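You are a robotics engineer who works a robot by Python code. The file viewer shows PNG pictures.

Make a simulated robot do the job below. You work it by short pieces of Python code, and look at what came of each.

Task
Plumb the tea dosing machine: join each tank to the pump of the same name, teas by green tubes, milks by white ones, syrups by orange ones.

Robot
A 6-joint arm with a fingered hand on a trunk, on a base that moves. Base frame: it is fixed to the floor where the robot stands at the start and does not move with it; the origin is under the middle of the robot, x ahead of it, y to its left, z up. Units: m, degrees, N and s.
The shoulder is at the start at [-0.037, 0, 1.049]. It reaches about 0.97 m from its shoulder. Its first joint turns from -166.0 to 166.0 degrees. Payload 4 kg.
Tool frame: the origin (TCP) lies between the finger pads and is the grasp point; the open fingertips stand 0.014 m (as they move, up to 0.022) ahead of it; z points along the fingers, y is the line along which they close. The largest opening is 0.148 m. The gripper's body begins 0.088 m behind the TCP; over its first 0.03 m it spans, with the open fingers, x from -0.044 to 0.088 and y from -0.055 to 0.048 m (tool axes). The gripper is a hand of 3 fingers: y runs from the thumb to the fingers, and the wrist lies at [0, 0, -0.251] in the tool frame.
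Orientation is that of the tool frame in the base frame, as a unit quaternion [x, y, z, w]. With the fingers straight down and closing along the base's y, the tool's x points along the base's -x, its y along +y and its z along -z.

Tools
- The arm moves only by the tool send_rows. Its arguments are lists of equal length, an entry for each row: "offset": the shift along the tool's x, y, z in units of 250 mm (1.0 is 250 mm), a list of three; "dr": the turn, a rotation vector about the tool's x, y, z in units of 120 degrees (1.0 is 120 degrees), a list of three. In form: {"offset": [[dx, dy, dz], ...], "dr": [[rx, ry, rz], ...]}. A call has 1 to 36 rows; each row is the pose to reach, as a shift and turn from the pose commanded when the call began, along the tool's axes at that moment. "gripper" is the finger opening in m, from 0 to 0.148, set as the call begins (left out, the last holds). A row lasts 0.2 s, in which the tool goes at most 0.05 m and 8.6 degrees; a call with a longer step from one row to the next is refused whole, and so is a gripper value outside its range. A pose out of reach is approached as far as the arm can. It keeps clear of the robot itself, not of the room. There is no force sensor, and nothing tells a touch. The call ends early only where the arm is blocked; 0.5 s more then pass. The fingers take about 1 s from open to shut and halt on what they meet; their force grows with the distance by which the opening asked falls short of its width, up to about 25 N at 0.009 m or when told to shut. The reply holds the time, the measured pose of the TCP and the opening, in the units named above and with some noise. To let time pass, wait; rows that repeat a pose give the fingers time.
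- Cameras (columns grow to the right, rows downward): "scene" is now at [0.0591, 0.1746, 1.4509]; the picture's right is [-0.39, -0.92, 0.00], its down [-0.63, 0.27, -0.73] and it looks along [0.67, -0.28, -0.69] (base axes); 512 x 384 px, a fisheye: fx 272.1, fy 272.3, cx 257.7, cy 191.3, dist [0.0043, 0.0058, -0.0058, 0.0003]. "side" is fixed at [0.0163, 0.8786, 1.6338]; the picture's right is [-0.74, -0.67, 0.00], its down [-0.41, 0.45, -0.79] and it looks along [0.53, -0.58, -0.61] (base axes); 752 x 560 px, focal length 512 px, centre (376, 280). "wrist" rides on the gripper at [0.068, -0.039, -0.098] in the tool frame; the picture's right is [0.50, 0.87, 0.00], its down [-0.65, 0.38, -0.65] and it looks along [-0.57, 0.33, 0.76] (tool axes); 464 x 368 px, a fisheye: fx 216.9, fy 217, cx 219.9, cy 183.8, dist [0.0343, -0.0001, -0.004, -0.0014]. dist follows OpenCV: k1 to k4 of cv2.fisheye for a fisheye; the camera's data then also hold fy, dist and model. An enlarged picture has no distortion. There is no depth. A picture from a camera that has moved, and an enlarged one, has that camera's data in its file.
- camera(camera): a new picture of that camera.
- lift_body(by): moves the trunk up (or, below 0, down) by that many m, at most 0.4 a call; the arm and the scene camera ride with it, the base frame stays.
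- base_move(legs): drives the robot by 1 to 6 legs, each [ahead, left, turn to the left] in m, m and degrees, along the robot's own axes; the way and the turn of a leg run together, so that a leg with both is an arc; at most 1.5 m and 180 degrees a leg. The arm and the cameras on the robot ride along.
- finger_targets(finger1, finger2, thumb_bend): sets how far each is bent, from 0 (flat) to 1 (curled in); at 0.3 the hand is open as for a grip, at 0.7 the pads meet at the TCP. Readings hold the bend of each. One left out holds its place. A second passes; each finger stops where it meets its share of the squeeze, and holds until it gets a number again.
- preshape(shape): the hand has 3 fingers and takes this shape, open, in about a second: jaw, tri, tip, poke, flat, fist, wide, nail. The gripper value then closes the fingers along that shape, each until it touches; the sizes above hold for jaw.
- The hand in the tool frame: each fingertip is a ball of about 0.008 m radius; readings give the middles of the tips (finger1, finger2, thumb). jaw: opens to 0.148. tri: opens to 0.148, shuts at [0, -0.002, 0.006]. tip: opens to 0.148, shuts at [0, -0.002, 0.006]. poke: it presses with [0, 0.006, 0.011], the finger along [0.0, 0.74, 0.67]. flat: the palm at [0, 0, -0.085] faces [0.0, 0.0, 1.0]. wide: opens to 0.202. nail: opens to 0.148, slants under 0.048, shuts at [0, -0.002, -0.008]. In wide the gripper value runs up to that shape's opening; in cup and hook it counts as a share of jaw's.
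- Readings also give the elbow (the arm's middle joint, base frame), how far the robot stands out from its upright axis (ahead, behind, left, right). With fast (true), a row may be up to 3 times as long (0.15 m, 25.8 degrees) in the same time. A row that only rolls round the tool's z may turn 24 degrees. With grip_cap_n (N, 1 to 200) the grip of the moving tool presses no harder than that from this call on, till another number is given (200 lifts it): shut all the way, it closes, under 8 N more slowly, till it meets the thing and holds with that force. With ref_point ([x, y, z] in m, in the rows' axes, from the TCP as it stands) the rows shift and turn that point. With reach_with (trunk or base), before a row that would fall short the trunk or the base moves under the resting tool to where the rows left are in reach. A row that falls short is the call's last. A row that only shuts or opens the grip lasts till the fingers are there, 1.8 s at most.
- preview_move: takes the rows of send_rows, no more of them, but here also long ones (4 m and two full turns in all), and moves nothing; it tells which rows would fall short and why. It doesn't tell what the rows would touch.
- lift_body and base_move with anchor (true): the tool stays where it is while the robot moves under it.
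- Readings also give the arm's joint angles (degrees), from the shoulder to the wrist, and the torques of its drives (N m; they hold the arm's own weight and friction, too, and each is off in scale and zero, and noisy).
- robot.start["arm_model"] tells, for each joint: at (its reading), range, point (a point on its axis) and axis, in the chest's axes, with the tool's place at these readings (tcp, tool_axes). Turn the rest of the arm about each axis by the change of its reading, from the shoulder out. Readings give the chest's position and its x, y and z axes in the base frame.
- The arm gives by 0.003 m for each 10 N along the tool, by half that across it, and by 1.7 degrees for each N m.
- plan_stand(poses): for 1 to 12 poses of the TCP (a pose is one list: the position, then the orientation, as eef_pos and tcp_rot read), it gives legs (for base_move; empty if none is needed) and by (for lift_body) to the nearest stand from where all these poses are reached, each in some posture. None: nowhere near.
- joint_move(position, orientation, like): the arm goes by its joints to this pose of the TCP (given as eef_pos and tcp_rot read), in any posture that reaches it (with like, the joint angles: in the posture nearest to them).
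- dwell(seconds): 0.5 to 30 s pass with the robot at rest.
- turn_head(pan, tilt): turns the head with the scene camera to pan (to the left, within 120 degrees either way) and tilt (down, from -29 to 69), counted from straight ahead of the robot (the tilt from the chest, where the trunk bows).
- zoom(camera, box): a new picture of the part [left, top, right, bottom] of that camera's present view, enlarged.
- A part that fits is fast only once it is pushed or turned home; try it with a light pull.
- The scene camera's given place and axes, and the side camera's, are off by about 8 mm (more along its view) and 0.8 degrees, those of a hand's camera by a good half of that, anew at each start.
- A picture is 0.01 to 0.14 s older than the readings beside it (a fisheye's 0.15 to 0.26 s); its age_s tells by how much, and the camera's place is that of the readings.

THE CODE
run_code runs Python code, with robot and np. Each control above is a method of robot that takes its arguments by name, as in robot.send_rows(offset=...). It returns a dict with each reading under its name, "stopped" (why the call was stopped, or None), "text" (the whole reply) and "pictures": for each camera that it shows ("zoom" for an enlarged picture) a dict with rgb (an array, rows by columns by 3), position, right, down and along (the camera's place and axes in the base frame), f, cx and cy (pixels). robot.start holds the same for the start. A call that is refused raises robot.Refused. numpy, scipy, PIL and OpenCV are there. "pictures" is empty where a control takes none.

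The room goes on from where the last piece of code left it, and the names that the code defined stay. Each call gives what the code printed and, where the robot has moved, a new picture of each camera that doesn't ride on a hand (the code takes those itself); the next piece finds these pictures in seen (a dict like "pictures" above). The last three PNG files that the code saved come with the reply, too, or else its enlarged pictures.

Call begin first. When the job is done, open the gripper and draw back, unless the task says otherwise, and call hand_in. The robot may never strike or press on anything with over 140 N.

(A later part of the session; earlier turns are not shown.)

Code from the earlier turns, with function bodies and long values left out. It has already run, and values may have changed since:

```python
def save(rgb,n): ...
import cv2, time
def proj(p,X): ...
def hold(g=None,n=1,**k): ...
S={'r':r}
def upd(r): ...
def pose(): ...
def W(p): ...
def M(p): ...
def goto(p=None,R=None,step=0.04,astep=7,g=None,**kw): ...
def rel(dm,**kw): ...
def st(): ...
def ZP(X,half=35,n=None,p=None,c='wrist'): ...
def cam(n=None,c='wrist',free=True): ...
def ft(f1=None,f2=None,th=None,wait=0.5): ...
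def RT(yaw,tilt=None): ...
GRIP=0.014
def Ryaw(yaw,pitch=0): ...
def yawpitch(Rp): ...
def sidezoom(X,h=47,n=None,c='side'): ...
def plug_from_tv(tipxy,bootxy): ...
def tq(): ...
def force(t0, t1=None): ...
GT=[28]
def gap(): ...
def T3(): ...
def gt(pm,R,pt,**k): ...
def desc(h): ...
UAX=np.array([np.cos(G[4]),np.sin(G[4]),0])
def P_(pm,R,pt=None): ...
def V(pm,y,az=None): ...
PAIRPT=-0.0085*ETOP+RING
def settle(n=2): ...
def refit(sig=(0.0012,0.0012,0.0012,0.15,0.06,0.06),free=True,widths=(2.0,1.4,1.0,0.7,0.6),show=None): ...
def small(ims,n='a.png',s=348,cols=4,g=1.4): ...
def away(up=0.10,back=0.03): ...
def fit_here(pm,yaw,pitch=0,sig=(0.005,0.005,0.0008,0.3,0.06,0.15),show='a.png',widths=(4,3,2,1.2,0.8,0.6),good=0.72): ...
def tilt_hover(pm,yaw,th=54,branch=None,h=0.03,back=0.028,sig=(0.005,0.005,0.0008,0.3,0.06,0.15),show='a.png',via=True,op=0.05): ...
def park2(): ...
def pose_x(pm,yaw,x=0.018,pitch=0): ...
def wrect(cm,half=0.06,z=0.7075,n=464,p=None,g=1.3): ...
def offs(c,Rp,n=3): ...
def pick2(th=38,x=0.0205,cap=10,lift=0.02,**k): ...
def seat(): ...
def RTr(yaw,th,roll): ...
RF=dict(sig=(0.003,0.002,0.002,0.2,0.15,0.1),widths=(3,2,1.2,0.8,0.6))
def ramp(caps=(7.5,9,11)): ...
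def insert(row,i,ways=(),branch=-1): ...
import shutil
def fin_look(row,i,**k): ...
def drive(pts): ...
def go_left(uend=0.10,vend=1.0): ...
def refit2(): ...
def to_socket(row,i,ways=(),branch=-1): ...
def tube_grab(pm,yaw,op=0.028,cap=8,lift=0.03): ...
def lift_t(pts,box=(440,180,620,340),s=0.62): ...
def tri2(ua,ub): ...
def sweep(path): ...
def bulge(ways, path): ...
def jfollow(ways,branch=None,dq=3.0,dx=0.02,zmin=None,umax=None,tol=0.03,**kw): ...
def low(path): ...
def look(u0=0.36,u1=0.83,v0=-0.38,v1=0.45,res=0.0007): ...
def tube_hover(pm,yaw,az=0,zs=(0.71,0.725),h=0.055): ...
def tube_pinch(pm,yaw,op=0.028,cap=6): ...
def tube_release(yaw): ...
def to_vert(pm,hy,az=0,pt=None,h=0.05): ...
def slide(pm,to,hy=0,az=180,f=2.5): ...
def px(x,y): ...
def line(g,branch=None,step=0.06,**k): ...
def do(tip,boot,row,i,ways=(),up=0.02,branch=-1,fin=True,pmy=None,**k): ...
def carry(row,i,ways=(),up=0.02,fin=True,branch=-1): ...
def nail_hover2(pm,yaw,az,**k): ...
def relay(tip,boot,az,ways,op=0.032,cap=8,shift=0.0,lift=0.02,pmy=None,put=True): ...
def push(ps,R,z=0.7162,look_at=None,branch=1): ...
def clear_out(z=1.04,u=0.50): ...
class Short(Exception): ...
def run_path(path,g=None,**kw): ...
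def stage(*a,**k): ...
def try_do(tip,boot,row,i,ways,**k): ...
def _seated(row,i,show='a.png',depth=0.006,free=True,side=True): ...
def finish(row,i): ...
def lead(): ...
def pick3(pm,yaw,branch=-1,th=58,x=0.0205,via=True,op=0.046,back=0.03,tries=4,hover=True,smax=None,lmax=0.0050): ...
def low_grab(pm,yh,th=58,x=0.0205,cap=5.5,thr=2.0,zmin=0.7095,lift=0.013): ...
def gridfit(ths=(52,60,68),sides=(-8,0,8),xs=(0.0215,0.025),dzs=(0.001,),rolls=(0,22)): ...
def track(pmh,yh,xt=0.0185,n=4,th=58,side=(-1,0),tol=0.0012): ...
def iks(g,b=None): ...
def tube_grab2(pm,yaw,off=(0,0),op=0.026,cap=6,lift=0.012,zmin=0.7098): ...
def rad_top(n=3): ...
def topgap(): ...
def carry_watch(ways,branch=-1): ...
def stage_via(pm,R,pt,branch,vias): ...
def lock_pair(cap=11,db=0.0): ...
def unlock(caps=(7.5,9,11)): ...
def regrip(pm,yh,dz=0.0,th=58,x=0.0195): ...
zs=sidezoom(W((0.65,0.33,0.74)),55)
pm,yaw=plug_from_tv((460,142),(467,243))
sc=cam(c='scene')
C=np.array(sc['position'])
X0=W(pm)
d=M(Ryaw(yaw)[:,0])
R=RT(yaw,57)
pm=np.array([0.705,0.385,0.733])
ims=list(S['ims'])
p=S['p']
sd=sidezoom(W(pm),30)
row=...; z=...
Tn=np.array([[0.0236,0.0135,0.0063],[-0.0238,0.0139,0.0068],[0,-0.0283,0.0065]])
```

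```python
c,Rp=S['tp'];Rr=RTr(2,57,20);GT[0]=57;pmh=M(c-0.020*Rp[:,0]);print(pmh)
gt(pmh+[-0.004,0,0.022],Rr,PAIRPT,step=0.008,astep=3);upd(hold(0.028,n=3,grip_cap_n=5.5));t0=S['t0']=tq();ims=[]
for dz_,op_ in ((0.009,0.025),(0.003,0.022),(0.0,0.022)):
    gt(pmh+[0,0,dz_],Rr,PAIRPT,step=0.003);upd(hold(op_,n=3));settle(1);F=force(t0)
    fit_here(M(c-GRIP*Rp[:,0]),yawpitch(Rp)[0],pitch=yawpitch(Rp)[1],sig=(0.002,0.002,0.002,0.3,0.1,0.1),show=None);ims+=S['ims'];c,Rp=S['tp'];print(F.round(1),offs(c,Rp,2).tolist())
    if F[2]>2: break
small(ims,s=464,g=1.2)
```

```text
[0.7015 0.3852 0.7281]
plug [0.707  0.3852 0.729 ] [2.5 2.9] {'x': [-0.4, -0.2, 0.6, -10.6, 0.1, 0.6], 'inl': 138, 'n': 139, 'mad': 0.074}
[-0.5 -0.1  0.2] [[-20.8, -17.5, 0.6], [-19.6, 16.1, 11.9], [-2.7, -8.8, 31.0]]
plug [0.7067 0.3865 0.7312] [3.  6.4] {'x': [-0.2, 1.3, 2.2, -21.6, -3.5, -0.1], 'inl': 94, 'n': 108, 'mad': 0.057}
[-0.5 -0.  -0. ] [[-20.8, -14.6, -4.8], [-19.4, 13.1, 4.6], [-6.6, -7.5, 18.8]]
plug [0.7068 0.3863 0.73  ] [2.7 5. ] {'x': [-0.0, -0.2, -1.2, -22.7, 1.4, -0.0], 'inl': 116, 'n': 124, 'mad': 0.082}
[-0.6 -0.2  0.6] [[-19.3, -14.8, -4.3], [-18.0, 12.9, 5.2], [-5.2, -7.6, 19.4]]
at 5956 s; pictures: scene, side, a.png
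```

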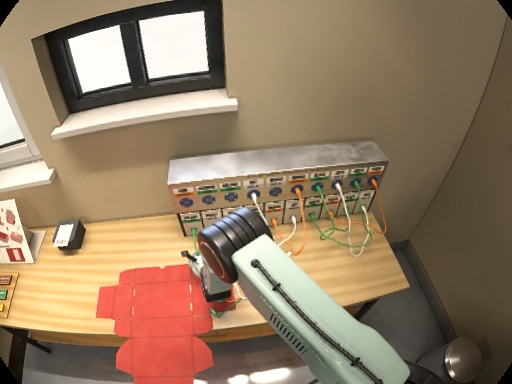

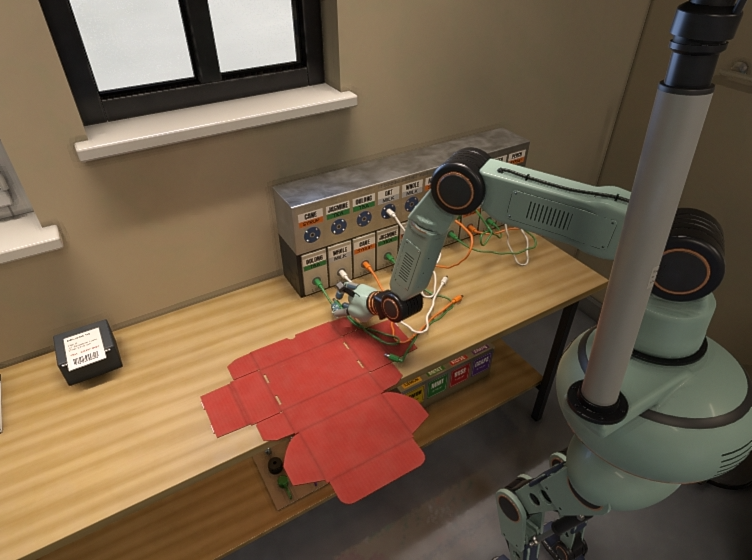

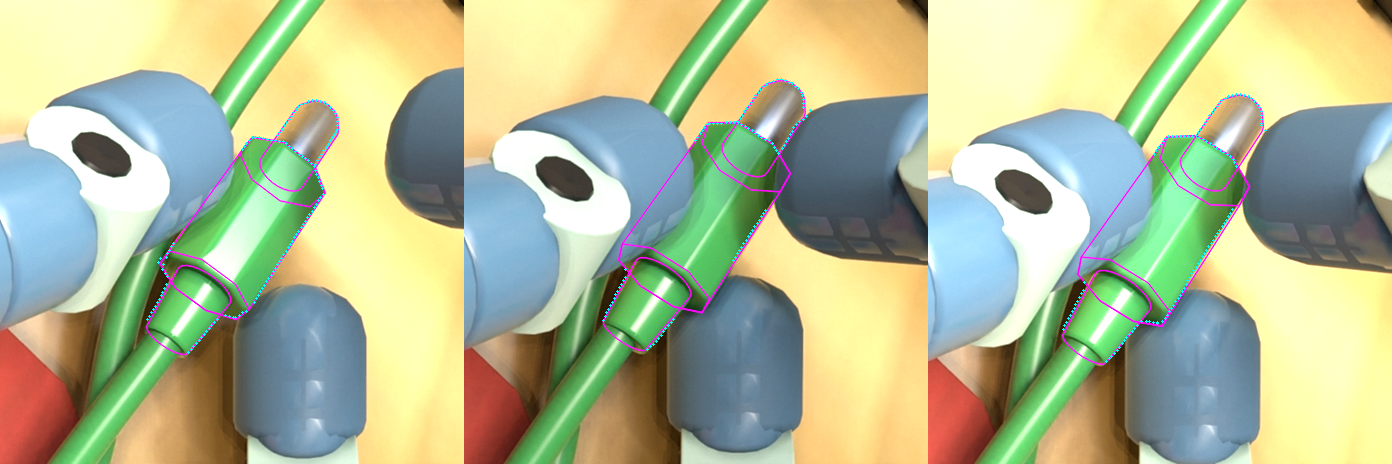

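```python
ims=[]
upd(hold(0.027,n=3));pmh2=pmh+[-0.0012,0.0008,-0.0015];gt(pmh2,Rr,PAIRPT,step=0.002);settle(2);print(force(t0).round(1))
fit_here(M(c-GRIP*Rp[:,0]),yawpitch(Rp)[0],pitch=yawpitch(Rp)[1],sig=(0.002,0.002,0.002,0.3,0.1,0.1),show=None);ims+=S['ims'];c,Rp=S['tp'];print(offs(c,Rp,2).tolist())
upd(hold(0.018,n=3));upd(hold(n=1));settle(1);print(force(t0).round(1),gap())
fit_here(M(c-GRIP*Rp[:,0]),yawpitch(Rp)[0],pitch=yawpitch(Rp)[1],sig=(0.002,0.002,0.002,0.3,0.1,0.1),show=None);ims+=S['ims'];c,Rp=S['tp'];print(offs(c,Rp,2).tolist())
pp,RR=S['p']['tool'];S['h']=(RR.T@(c-pp),RR.T@Rp);print(desc(S['h']),seat())
small(ims,s=464,g=1.2)
```

```text
[-0.4 -0.3  0.1]
plug [0.706  0.386  0.7305] [1.8 5.8] {'x': [-0.7, -0.1, 0.6, -0.6, -1.0, -0.5], 'inl': 155, 'n': 164, 'mad': 0.042}
[[-23.0, -16.5, -12.3], [-22.5, 18.6, 0.5], [-5.3, -7.7, 18.5]]
[-0.6 -0.3  0.2] 30.5
plug [0.7085 0.3863 0.7323] [2.6 8.3] {'x': [2.7, 0.3, 1.6, -28.7, -2.7, 0.1], 'inl': 108, 'n': 136, 'mad': 0.118}
[[-23.7, -14.4, -12.0], [-23.1, 14.4, -1.9], [-9.5, -8.0, 13.3]]
eff tilt 49.4 side 3.5 tip [18.1  6.6 31.6] fingers [[-24.6, -16.8, -3.6], [-22.5, 13.7, -4.2], [-6.9, -2.9, 15.8]] -0.003919243615661653
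at 5962 s; pictures: scene, side, a.png
```

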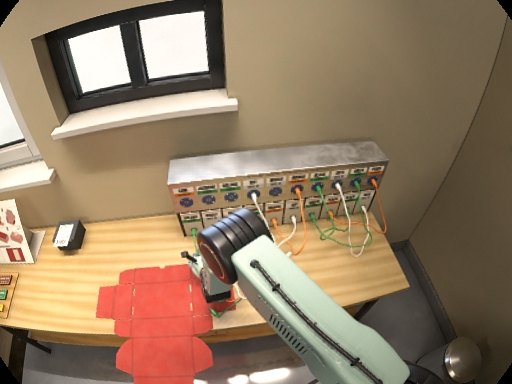

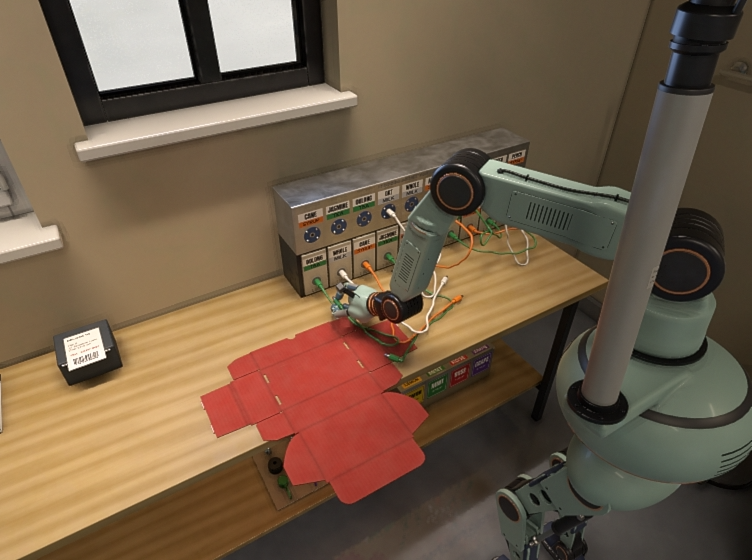

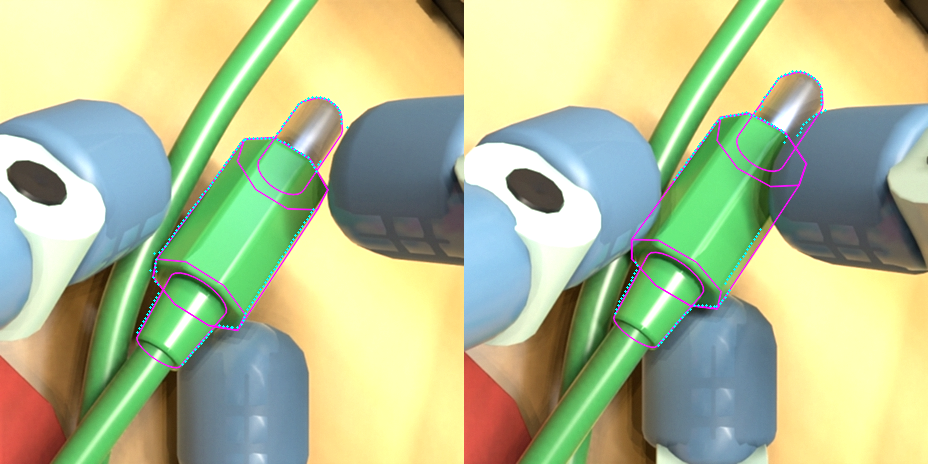

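```python
ims=[]
def fit_air():
    global c,Rp
    fit_here(M(c-GRIP*Rp[:,0]),yawpitch(Rp)[0],pitch=yawpitch(Rp)[1],sig=(0.002,0.002,0.002,0.3,0.1,0.1),show=None);c,Rp=S['tp'];pp,RR=S['p']['tool'];S['h']=(RR.T@(c-pp),RR.T@Rp);print(desc(S['h']),'seat %.1f'%(seat()*1e3),gap());return S['ims']
upd(hold(0.026,n=3));pmh2=pmh+[0.002,0.0008,0.006];gt(pmh2,Rr,PAIRPT,step=0.002);upd(hold(0.0225,n=3));pmh2[2]-=0.0045;gt(pmh2,Rr,PAIRPT,step=0.002);settle(2);ims+=fit_air()
upd(hold(0.018,n=3));upd(hold(n=1));settle(1);ims+=fit_air()
small(ims,s=464,g=1.2)
```

```text
plug [0.7072 0.3866 0.7326] [1.5 8.4] {'x': [-1.2, 0.3, 0.5, -26.7, 0.2, -1.1], 'inl': 108, 'n': 145, 'mad': 0.123}
eff tilt 48.9 side 2.5 tip [13.3  5.3 29.5] fingers [[-19.9, -17.0, -2.1], [-18.7, 16.0, -2.2], [-0.7, -1.3, 19.5]] seat -2.1 33.0
plug [0.7072 0.3857 0.7337] [1.7 7. ] {'x': [0.1, -0.9, 1.1, -22.9, 1.4, 0.4], 'inl': 94, 'n': 109, 'mad': 0.101}
eff tilt 50.3 side 2.2 tip [13.5  6.1 29.2] fingers [[-19.2, -16.5, -2.7], [-18.2, 13.5, -1.5], [-4.8, -0.4, 14.9]] seat -2.1 30.0
at 5968 s; pictures: scene, side, a.png
```

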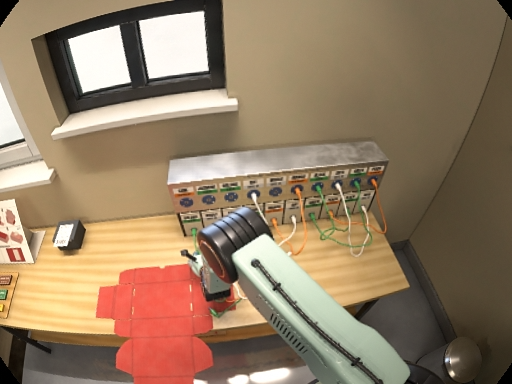

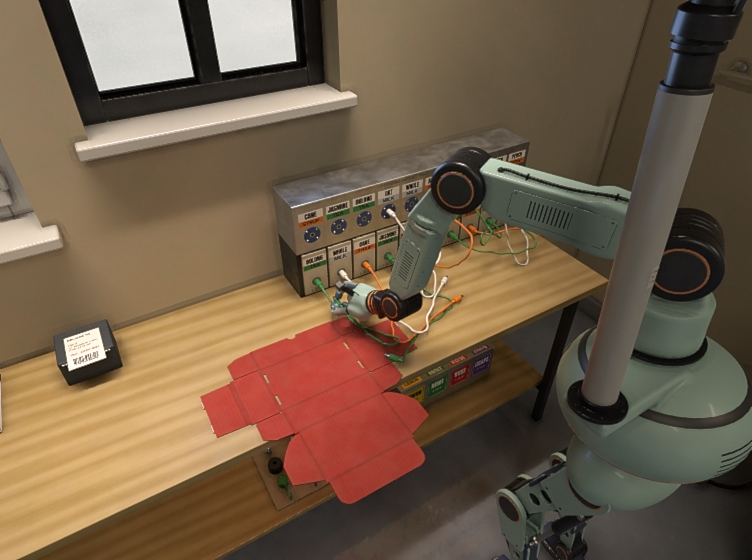

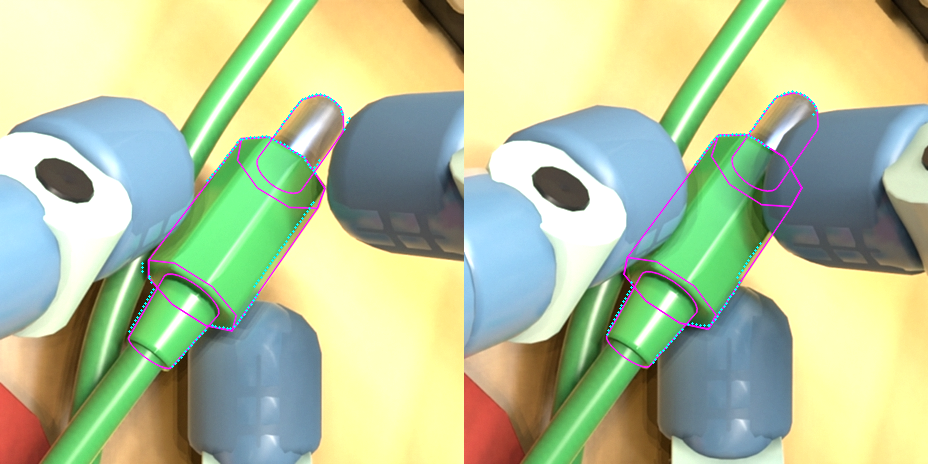

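```python
upd(hold(0.0,n=3));upd(hold(n=2));refit(**RF);ims=list(S['ims']);print('seat',seat(),'lead',lead())
ok=ramp();ims+=S['ims'];print('lead',lead(),'top',topgap())
rel((-0.004,-0.004,0.02),step=0.005);settle(2);refit(**RF);ims+=S['ims'];print('seat',seat(),'lead',lead())
small(ims,s=464,g=1.2)
```

```text
refit eff tilt 57.7 side 2.5 tip [10.9  5.  32.4] fingers [[-18.9, -14.2, -1.8], [-17.9, 12.7, -1.6], [-10.4, 0.6, 13.9]] 87 104 0.086 26.9
seat -0.001727998950211487 lead 0.0079843226118869
refit eff tilt 61.4 side 2.7 tip [ 9.1  4.3 34.3] fingers [[-19.1, -12.3, -0.4], [-18.7, 11.6, -1.3], [-14.4, 0.6, 13.0]] 74 101 0.08 23.9
ramped True seat -0.8
lead 0.0045137939566318236 top 0.013000826067741084
refit eff tilt 60.8 side 2.7 tip [ 9.2  4.5 34.4] fingers [[-19.2, -12.2, -0.2], [-18.8, 11.7, -1.2], [-14.3, 0.7, 13.1]] 89 101 0.059 23.9
seat -0.0007049693259064793 lead 0.004658963625110228
at 5975 s; pictures: scene, side, a.png
```

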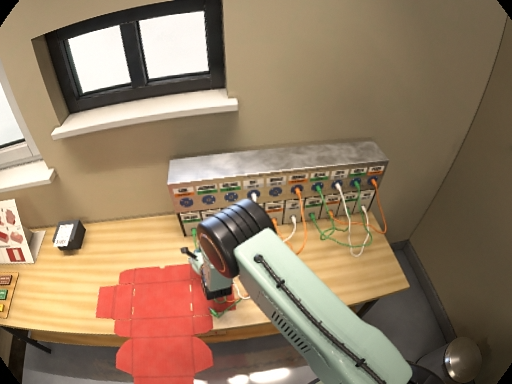

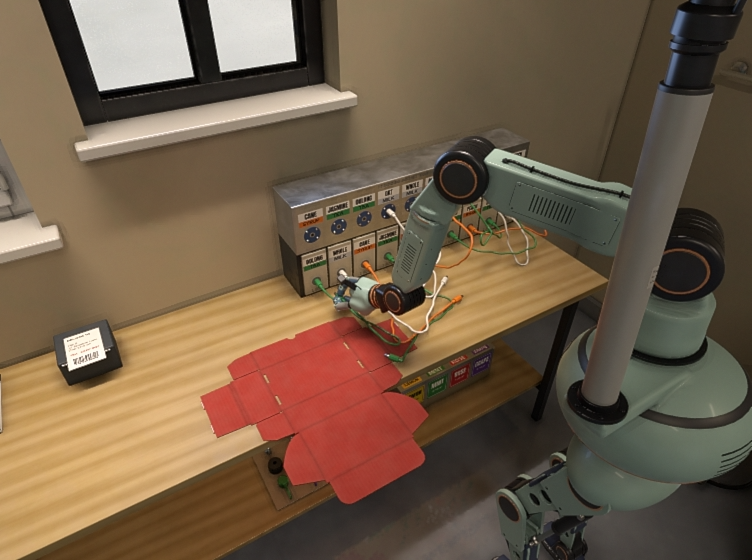

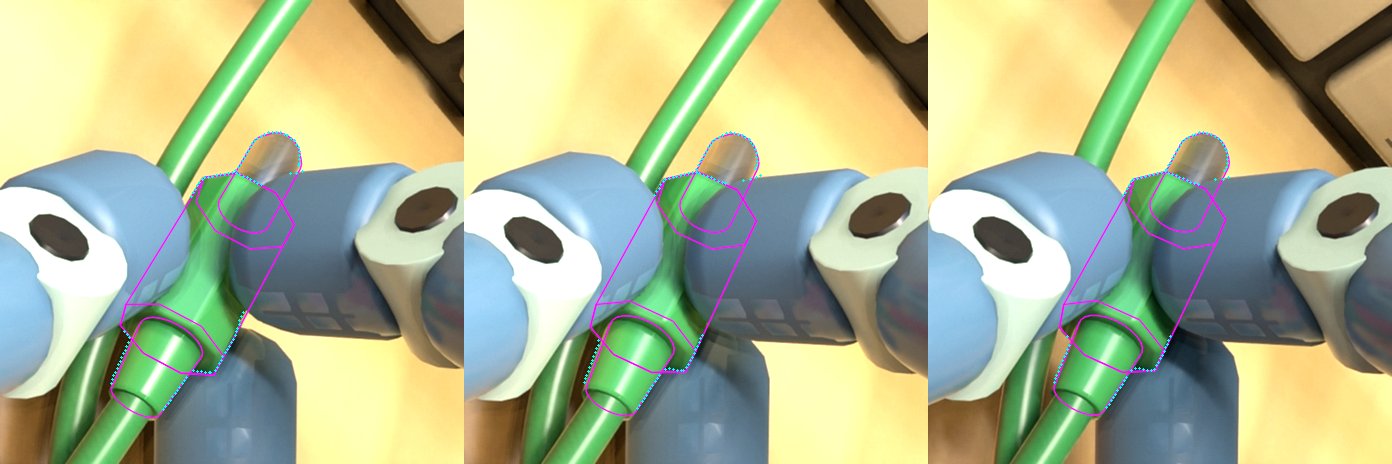

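```python
ok=carry_watch([(0.69,0.35,0.81,2),(0.695,0.28,0.89,0)]);cims=S['cims']
if ok:
    S['iims']=[];ok=insert('P',2,[pose_x((0.715,0.247,0.907),0)],-1);print(ok);small(cims+S['iims'][1:2]+S['iims'][-1:],'c.png',g=1.1)
    if ok: print(fin_look('P',2,u0=0.40,u1=0.82,v0=-0.06,v1=0.50,res=0.00055))
else: small(cims)
```

```text
refit eff tilt 61.0 side 1.1 tip [ 8.   5.5 35.3] fingers [[-19.4, -11.6, 0.6], [-19.7, 12.3, -0.4], [-15.7, 2.1, 12.8]] 71 96 0.069 23.9
   seat 0.1 top 12.8
refit eff tilt 58.5 side -0.8 tip [ 7.6  6.2 35.7] fingers [[-19.2, -11.9, 2.2], [-20.3, 12.0, 1.3], [-15.4, 2.0, 14.3]] 67 83 0.096 23.9
   seat 1.8 top 14.3
t 5984.5 M [0.7466 0.2483 0.914 ] q [-20.5, 48.7, 0.0, 105.7, 27.8, -40.0, 47.3] w 0.0 err [-0.07  0.22 -0.51] [ 0.15 -0.04  0.19]
refit eff tilt 57.3 side -3.4 tip [ 7.6  8.1 33.9] fingers [[-16.8, -5.1, 2.9], [-17.5, 6.7, 3.8], [-11.9, 1.5, 11.5]] 10 48 0.501 11.8
eff tilt 52.1 side 7.2 tip [ 7.3  0.4 35.1] fingers [[-16.1, -6.2, 9.7], [-14.5, 5.5, 10.6], [-9.3, -0.7, 17.7]] {'x': [-3.4, 0.5, -5.1, 1.8, -19.7, 7.6], 'inl': 25, 'n': 65, 'mad': 0.164} 0.0
sockets ['P2'] off [ 0.1  0.3 -0.1] res 0.0
refit eff tilt 52.8 side 3.9 tip [ 5.9  1.1 36.4] fingers [[-16.2, -6.4, 10.7], [-15.3, 5.3, 11.7], [-9.9, -0.6, 18.9]] 26 65 0.234 11.8
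eff tilt 46.8 side 6.9 tip [14.9  4.7 33.5] fingers [[-19.8, -5.8, 4.7], [-18.2, 5.9, 5.7], [-12.4, -0.4, 12.2]] {'x': [-2.7, 0.6, -0.9, -6.6, -3.6, 6.7], 'inl': 21, 'n': 80, 'mad': 0.135} 0.0
sockets ['P2'] off [ 0.2  0.5 -0.2] res 0.0
tipoff [-11.   -1.9  -1.8]
stop before socket
False
at 5988 s; pictures: scene, side, a.png, c.png
```

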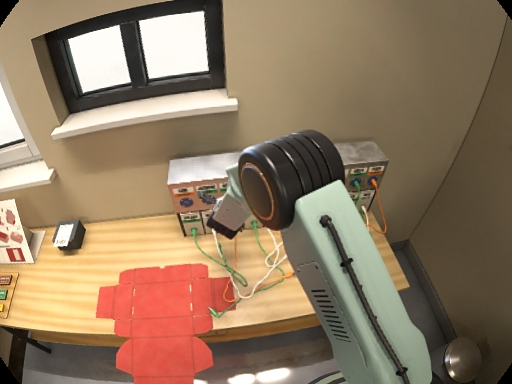

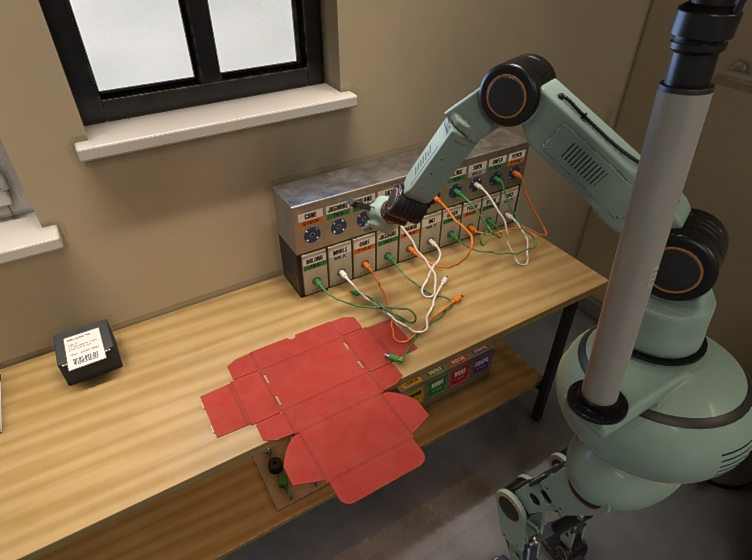

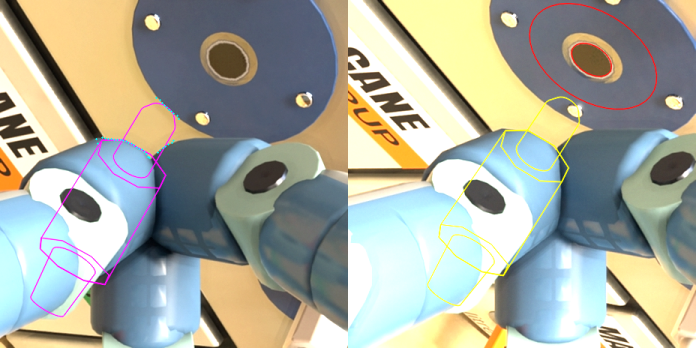

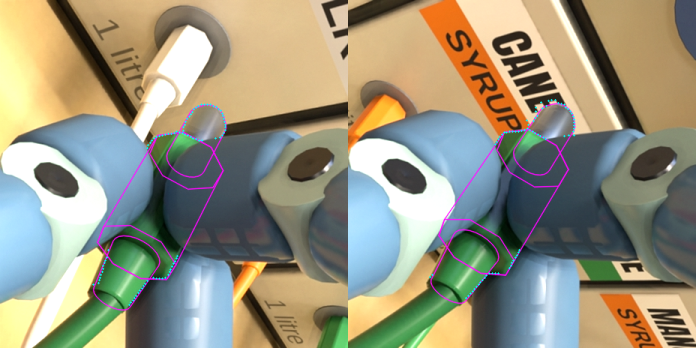

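```python
rel(-UAX*0.03+[0,0,0.01],step=0.01);upd(hold(0.04,n=2));away(0.10,0.07);look(0.42,0.82,0.05,0.55,res=0.0005)
zs=sidezoom(W((0.65,0.28,0.74)),55); save(zs['rgb'],'b.png')
```

```text
at 5999 s; pictures: scene, side, a.png, b.png
```

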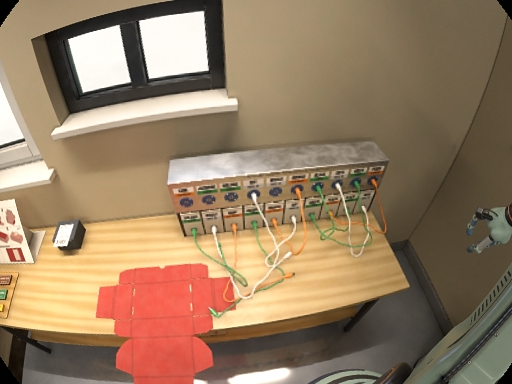

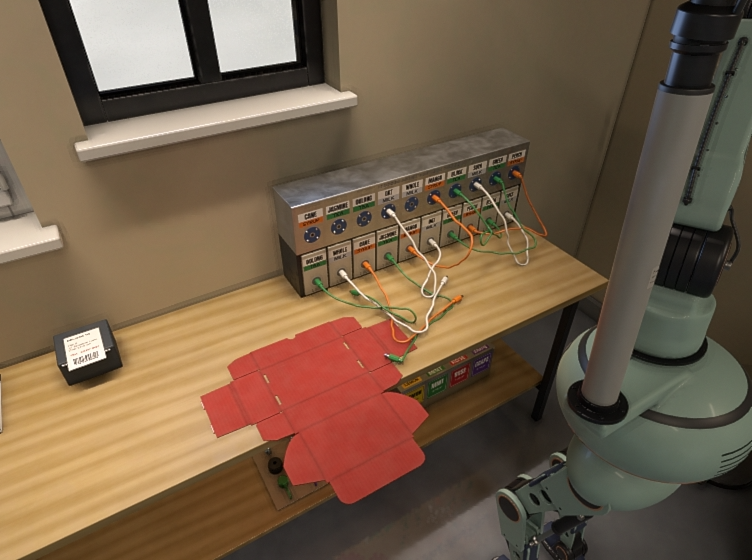

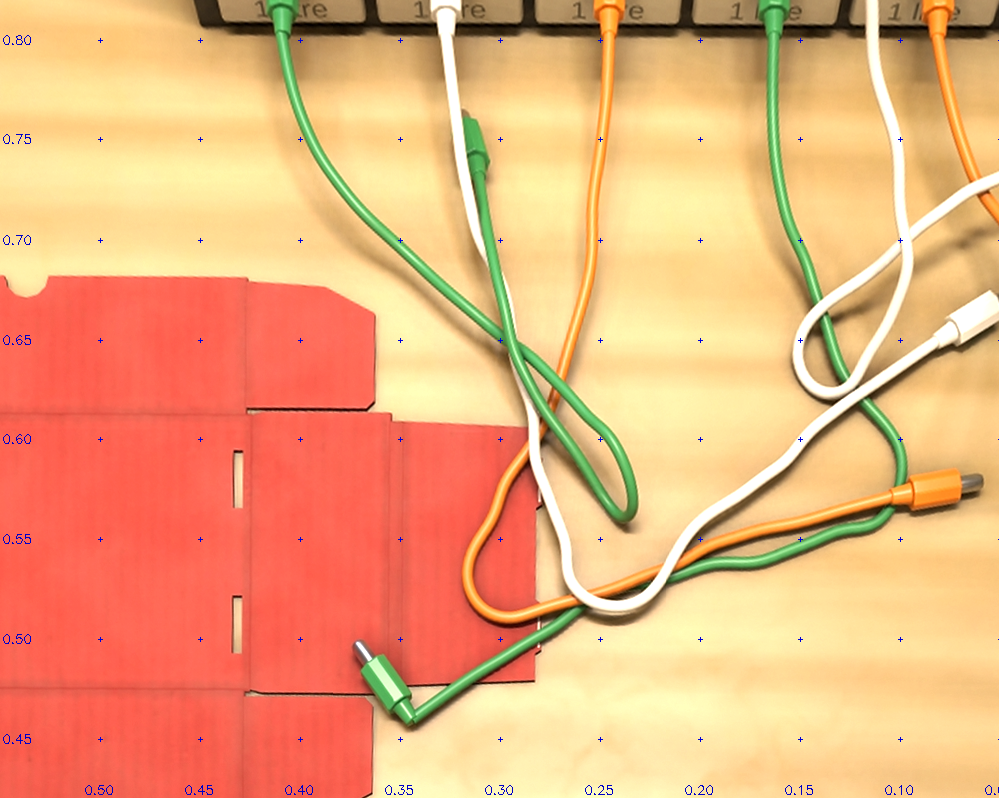

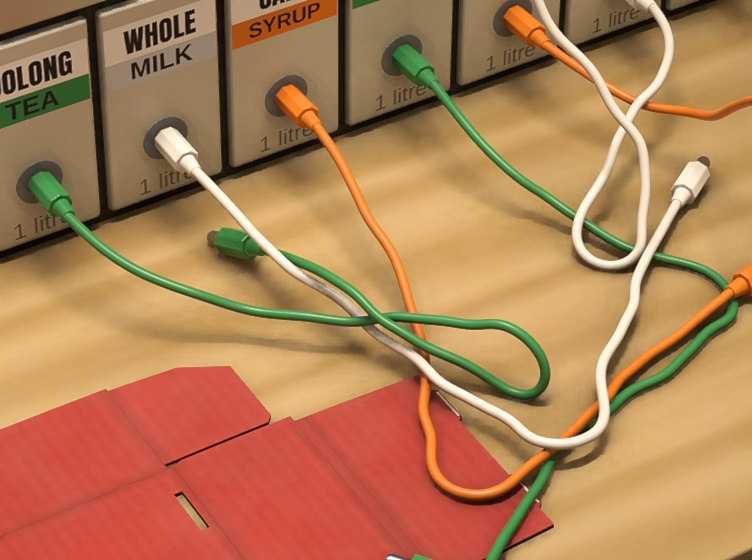

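```python
tube_hover((0.668,0.298,0.74),9,az=180,zs=(0.73,0.75),h=0.05);st()
```

```text
t 6013.1 M [0.6671 0.3009 0.7826] q [-21.1, 64.4, 0.0, 67.9, -2.5, 43.1, -76.3] w 0.0396 err [-0.18 -0.64  0.48] [0.13 0.03 0.15]
at 6013 s; pictures: scene, side, a.png
```

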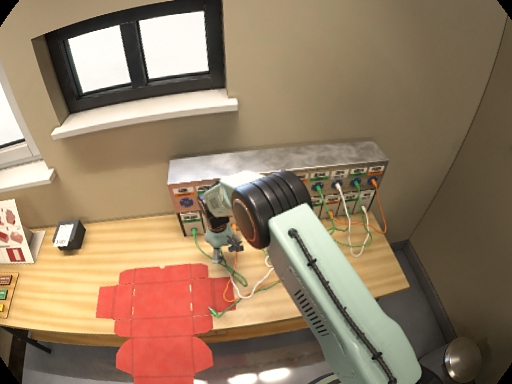

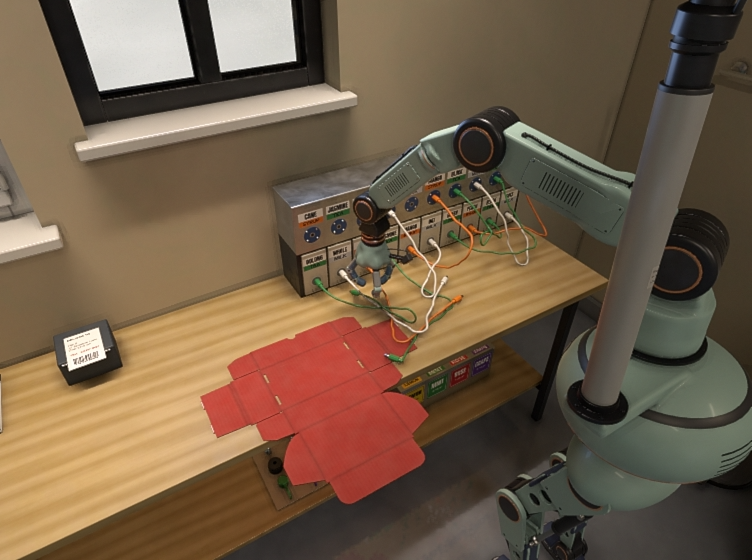

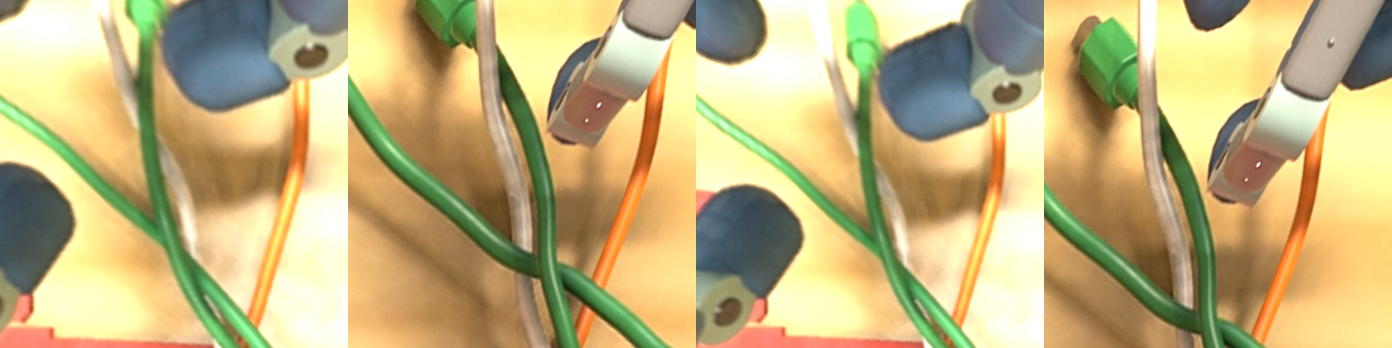

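```python
tube_pinch((0.673,0.3025,0.7435),7,op=0.026,cap=6);ims=[ZP(pose()[0],70)['rgb']]
lift_t([(0.655,0.292,0.765,0),(0.635,0.295,0.82,5),(0.615,0.37,0.83,45)],box=(290,230,470,365))
```

```text
0.0017 [[-6.0, -8.8, -6.3], [-4.6, 8.6, -6.9], [10.8, 0.1, -7.3]]
0.0018 0.0018 0.0019
at 6027 s; pictures: scene, side, a.png
```

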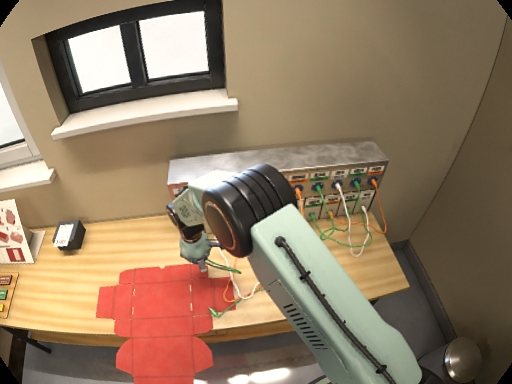

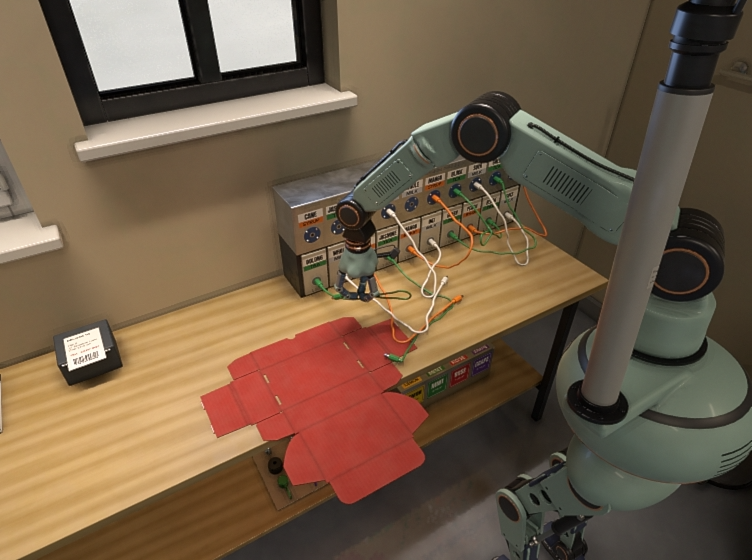

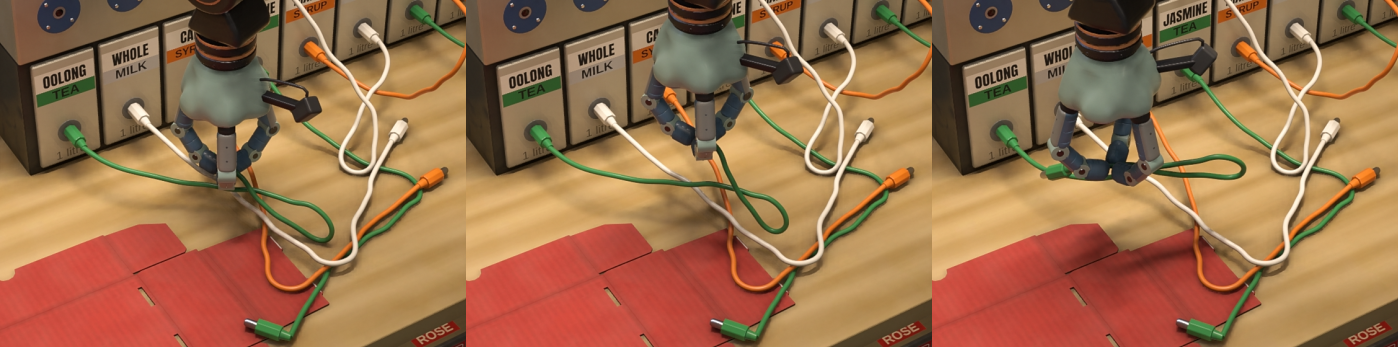

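```python
lift_t([(0.575,0.50,0.80,75),(0.565,0.505,0.755,80),(0.56,0.485,0.724,80)],box=(250,260,450,410));shutil.copy('a.png','b.png')
goto(*V((0.56,0.485,0.719),80),step=0.003);tube_release(80);upd(hold(0.046,n=2));look(0.42,0.82,0.2,0.68,res=0.0005)
```

```text
0.0019 0.0019 0.002
at 6055 s; pictures: scene, side, b.png, a.png
```

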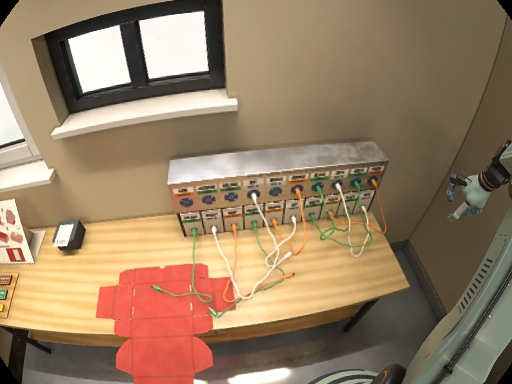

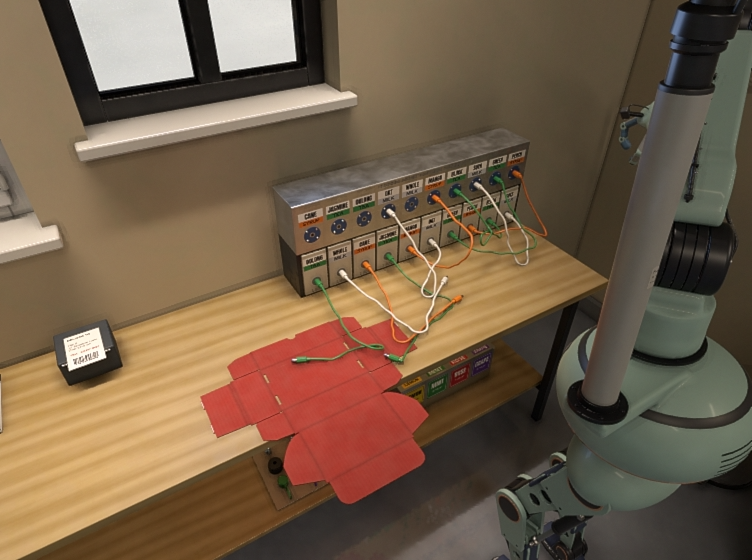

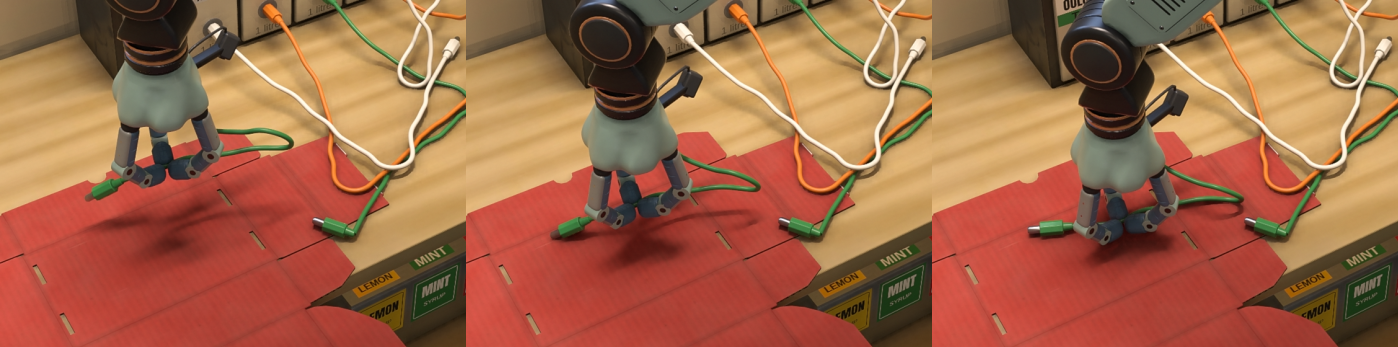

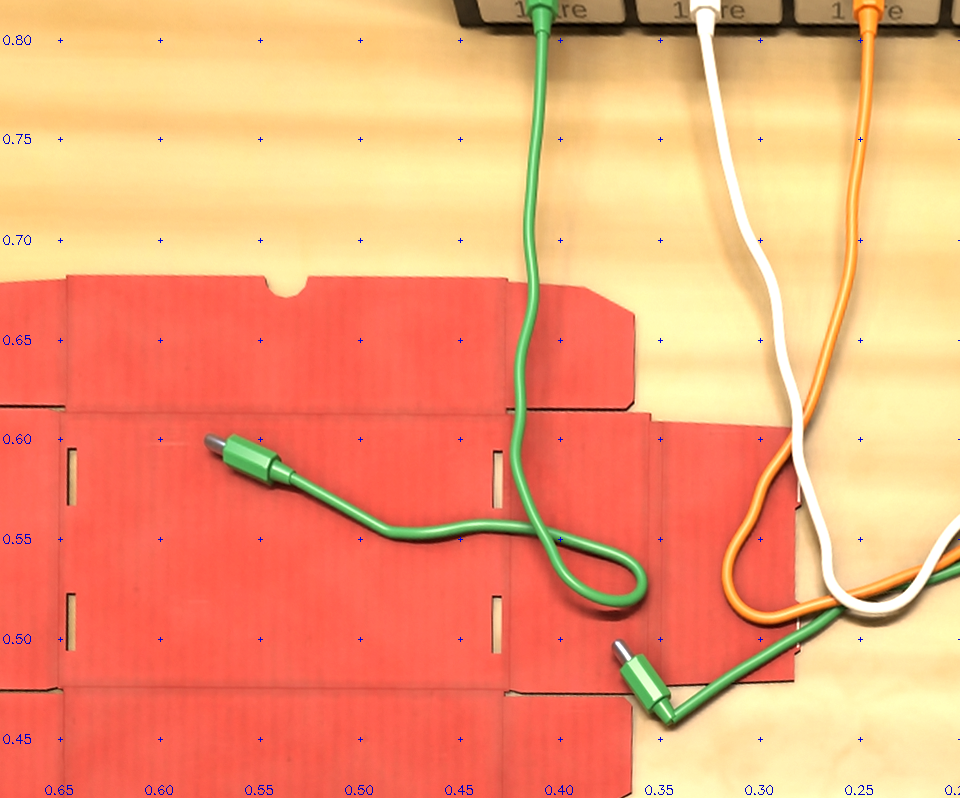

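```python
pm,yaw=plug_from_tv((205,439),(293,476));print(pm,yaw);pm[2]=0.7145;d=M(Ryaw(yaw)[:,0]);R=RT(yaw,57)
upd(robot.preshape(shape='jaw'));upd(hold(0.046,n=1));stage_via(pm,R,PAIRPT,-1,[(0.475,80,57),(0.45,45,55)]);line(P_(pm-0.045*d+[0,0,0.11],R,PAIRPT),-1)
tilt_hover(pm,yaw,th=58,branch=-1,via=False,show=None,op=0.046,back=0.03)
if S['info']['inl']>70:
    ok=pick2(th=59,x=0.0205,cap=5.5,lift=0.013,roll=2,steps=(0.018,),last=0.0,verbose=False);print(ok,'lead',lead(),'top',topgap(),S['r']['bend'],T3())
else: small(S['ims'])
```

```text
[0.5895 0.5514 0.712 ] 67.19545952867897
plug [0.5868 0.5511 0.7143] [65.1 -2.6] {'x': [-1.3, 2.4, -0.2, -4.3, 2.7, -2.0], 'inl': 100, 'n': 112, 'mad': 0.085}
shut [-1.   1.5  2.9] 0.018 [[-20.6, -12.4, 5.2], [-21.9, 13.2, 3.8], [-15.4, -1.1, 17.8]] 25.7
eff tilt 58.8 side -2.6 tip [ 7.5  4.6 34.1] fingers [[-18.1, -13.0, 2.6], [-20.1, 13.9, 0.1], [-11.3, -0.7, 16.4]] {'x': [-1.3, -0.7, 0.8, -1.3, -2.2, -2.7], 'inl': 76, 'n': 84, 'mad': 0.065} 0.0162
held True 27.1 seat 1.4
True lead 0.007875565957828958 top 0.016375539678781845 [0.69, 0.67, 0.65] [[-5.8, -11.7, 5.0], [-8.4, 15.3, 5.6], [9.8, 0.2, 4.2]]
at 6089 s; pictures: scene, side, a.png
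```

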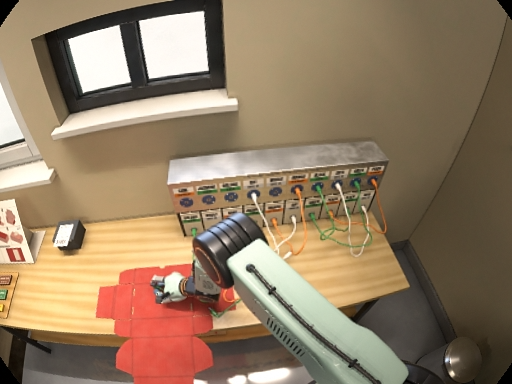

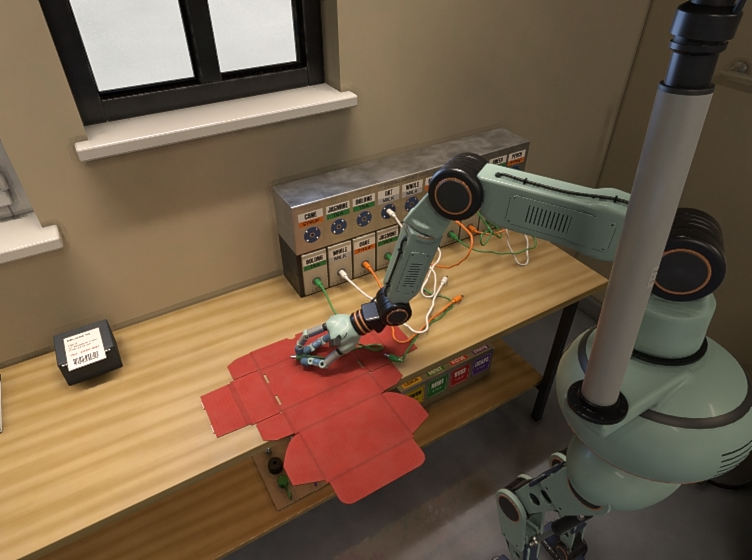

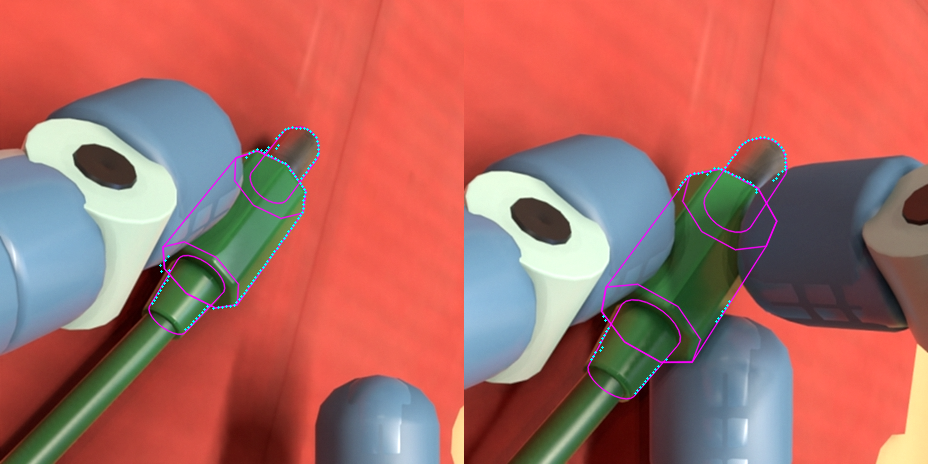

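```python
ims=[]
upd(hold(n=1,grip_cap_n=8));ft(f1=0.686,wait=0)
for cap in (11,17,24):
    upd(hold(n=1,grip_cap_n=cap));ft(f2=0.74,th=0.74,wait=0.5);print(cap,T3(),gap(),S['r']['bend'])
    if gap()<21: break
    refit(**RF);ims+=S['ims'];print('   seat %.1f top %.1f'%(seat()*1e3,topgap()*1e3))
small(ims,s=464,g=1)
```

```text
11 [[-4.9, -13.3, 5.8], [-8.1, 13.4, 7.6], [12.1, -0.0, 5.3]] 26.9 [0.69, 0.67, 0.68]
refit eff tilt 59.3 side -4.8 tip [ 8.1  8.  36.2] fingers [[-19.4, -13.3, 1.9], [-21.7, 13.3, -1.8], [-12.3, 0.7, 16.8]] 62 97 0.169 26.9
   seat 0.1 top 16.8
17 [[-3.0, -14.8, 6.0], [-5.6, 8.9, 6.3], [12.1, -0.0, 5.3]] 23.8 [0.69, 0.66, 0.69]
refit eff tilt 57.7 side 2.2 tip [10.2  7.6 35.1] fingers [[-19.6, -12.0, 2.3], [-19.9, 11.7, -0.1], [-11.6, 2.4, 15.5]] 72 86 0.06 23.8
   seat 1.1 top 15.5
24 [[-2.2, -17.4, 6.6], [-4.0, 6.7, 5.9], [12.1, -0.0, 5.3]] 24.2 [0.69, 0.65, 0.69]
refit eff tilt 58.2 side 5.2 tip [10.2  8.3 36.2] fingers [[-20.6, -12.2, 2.7], [-20.0, 11.9, 1.5], [-12.6, 4.5, 15.6]] 70 83 0.055 24.2
   seat 2.1 top 15.6
at 6095 s; pictures: scene, side, a.png
```

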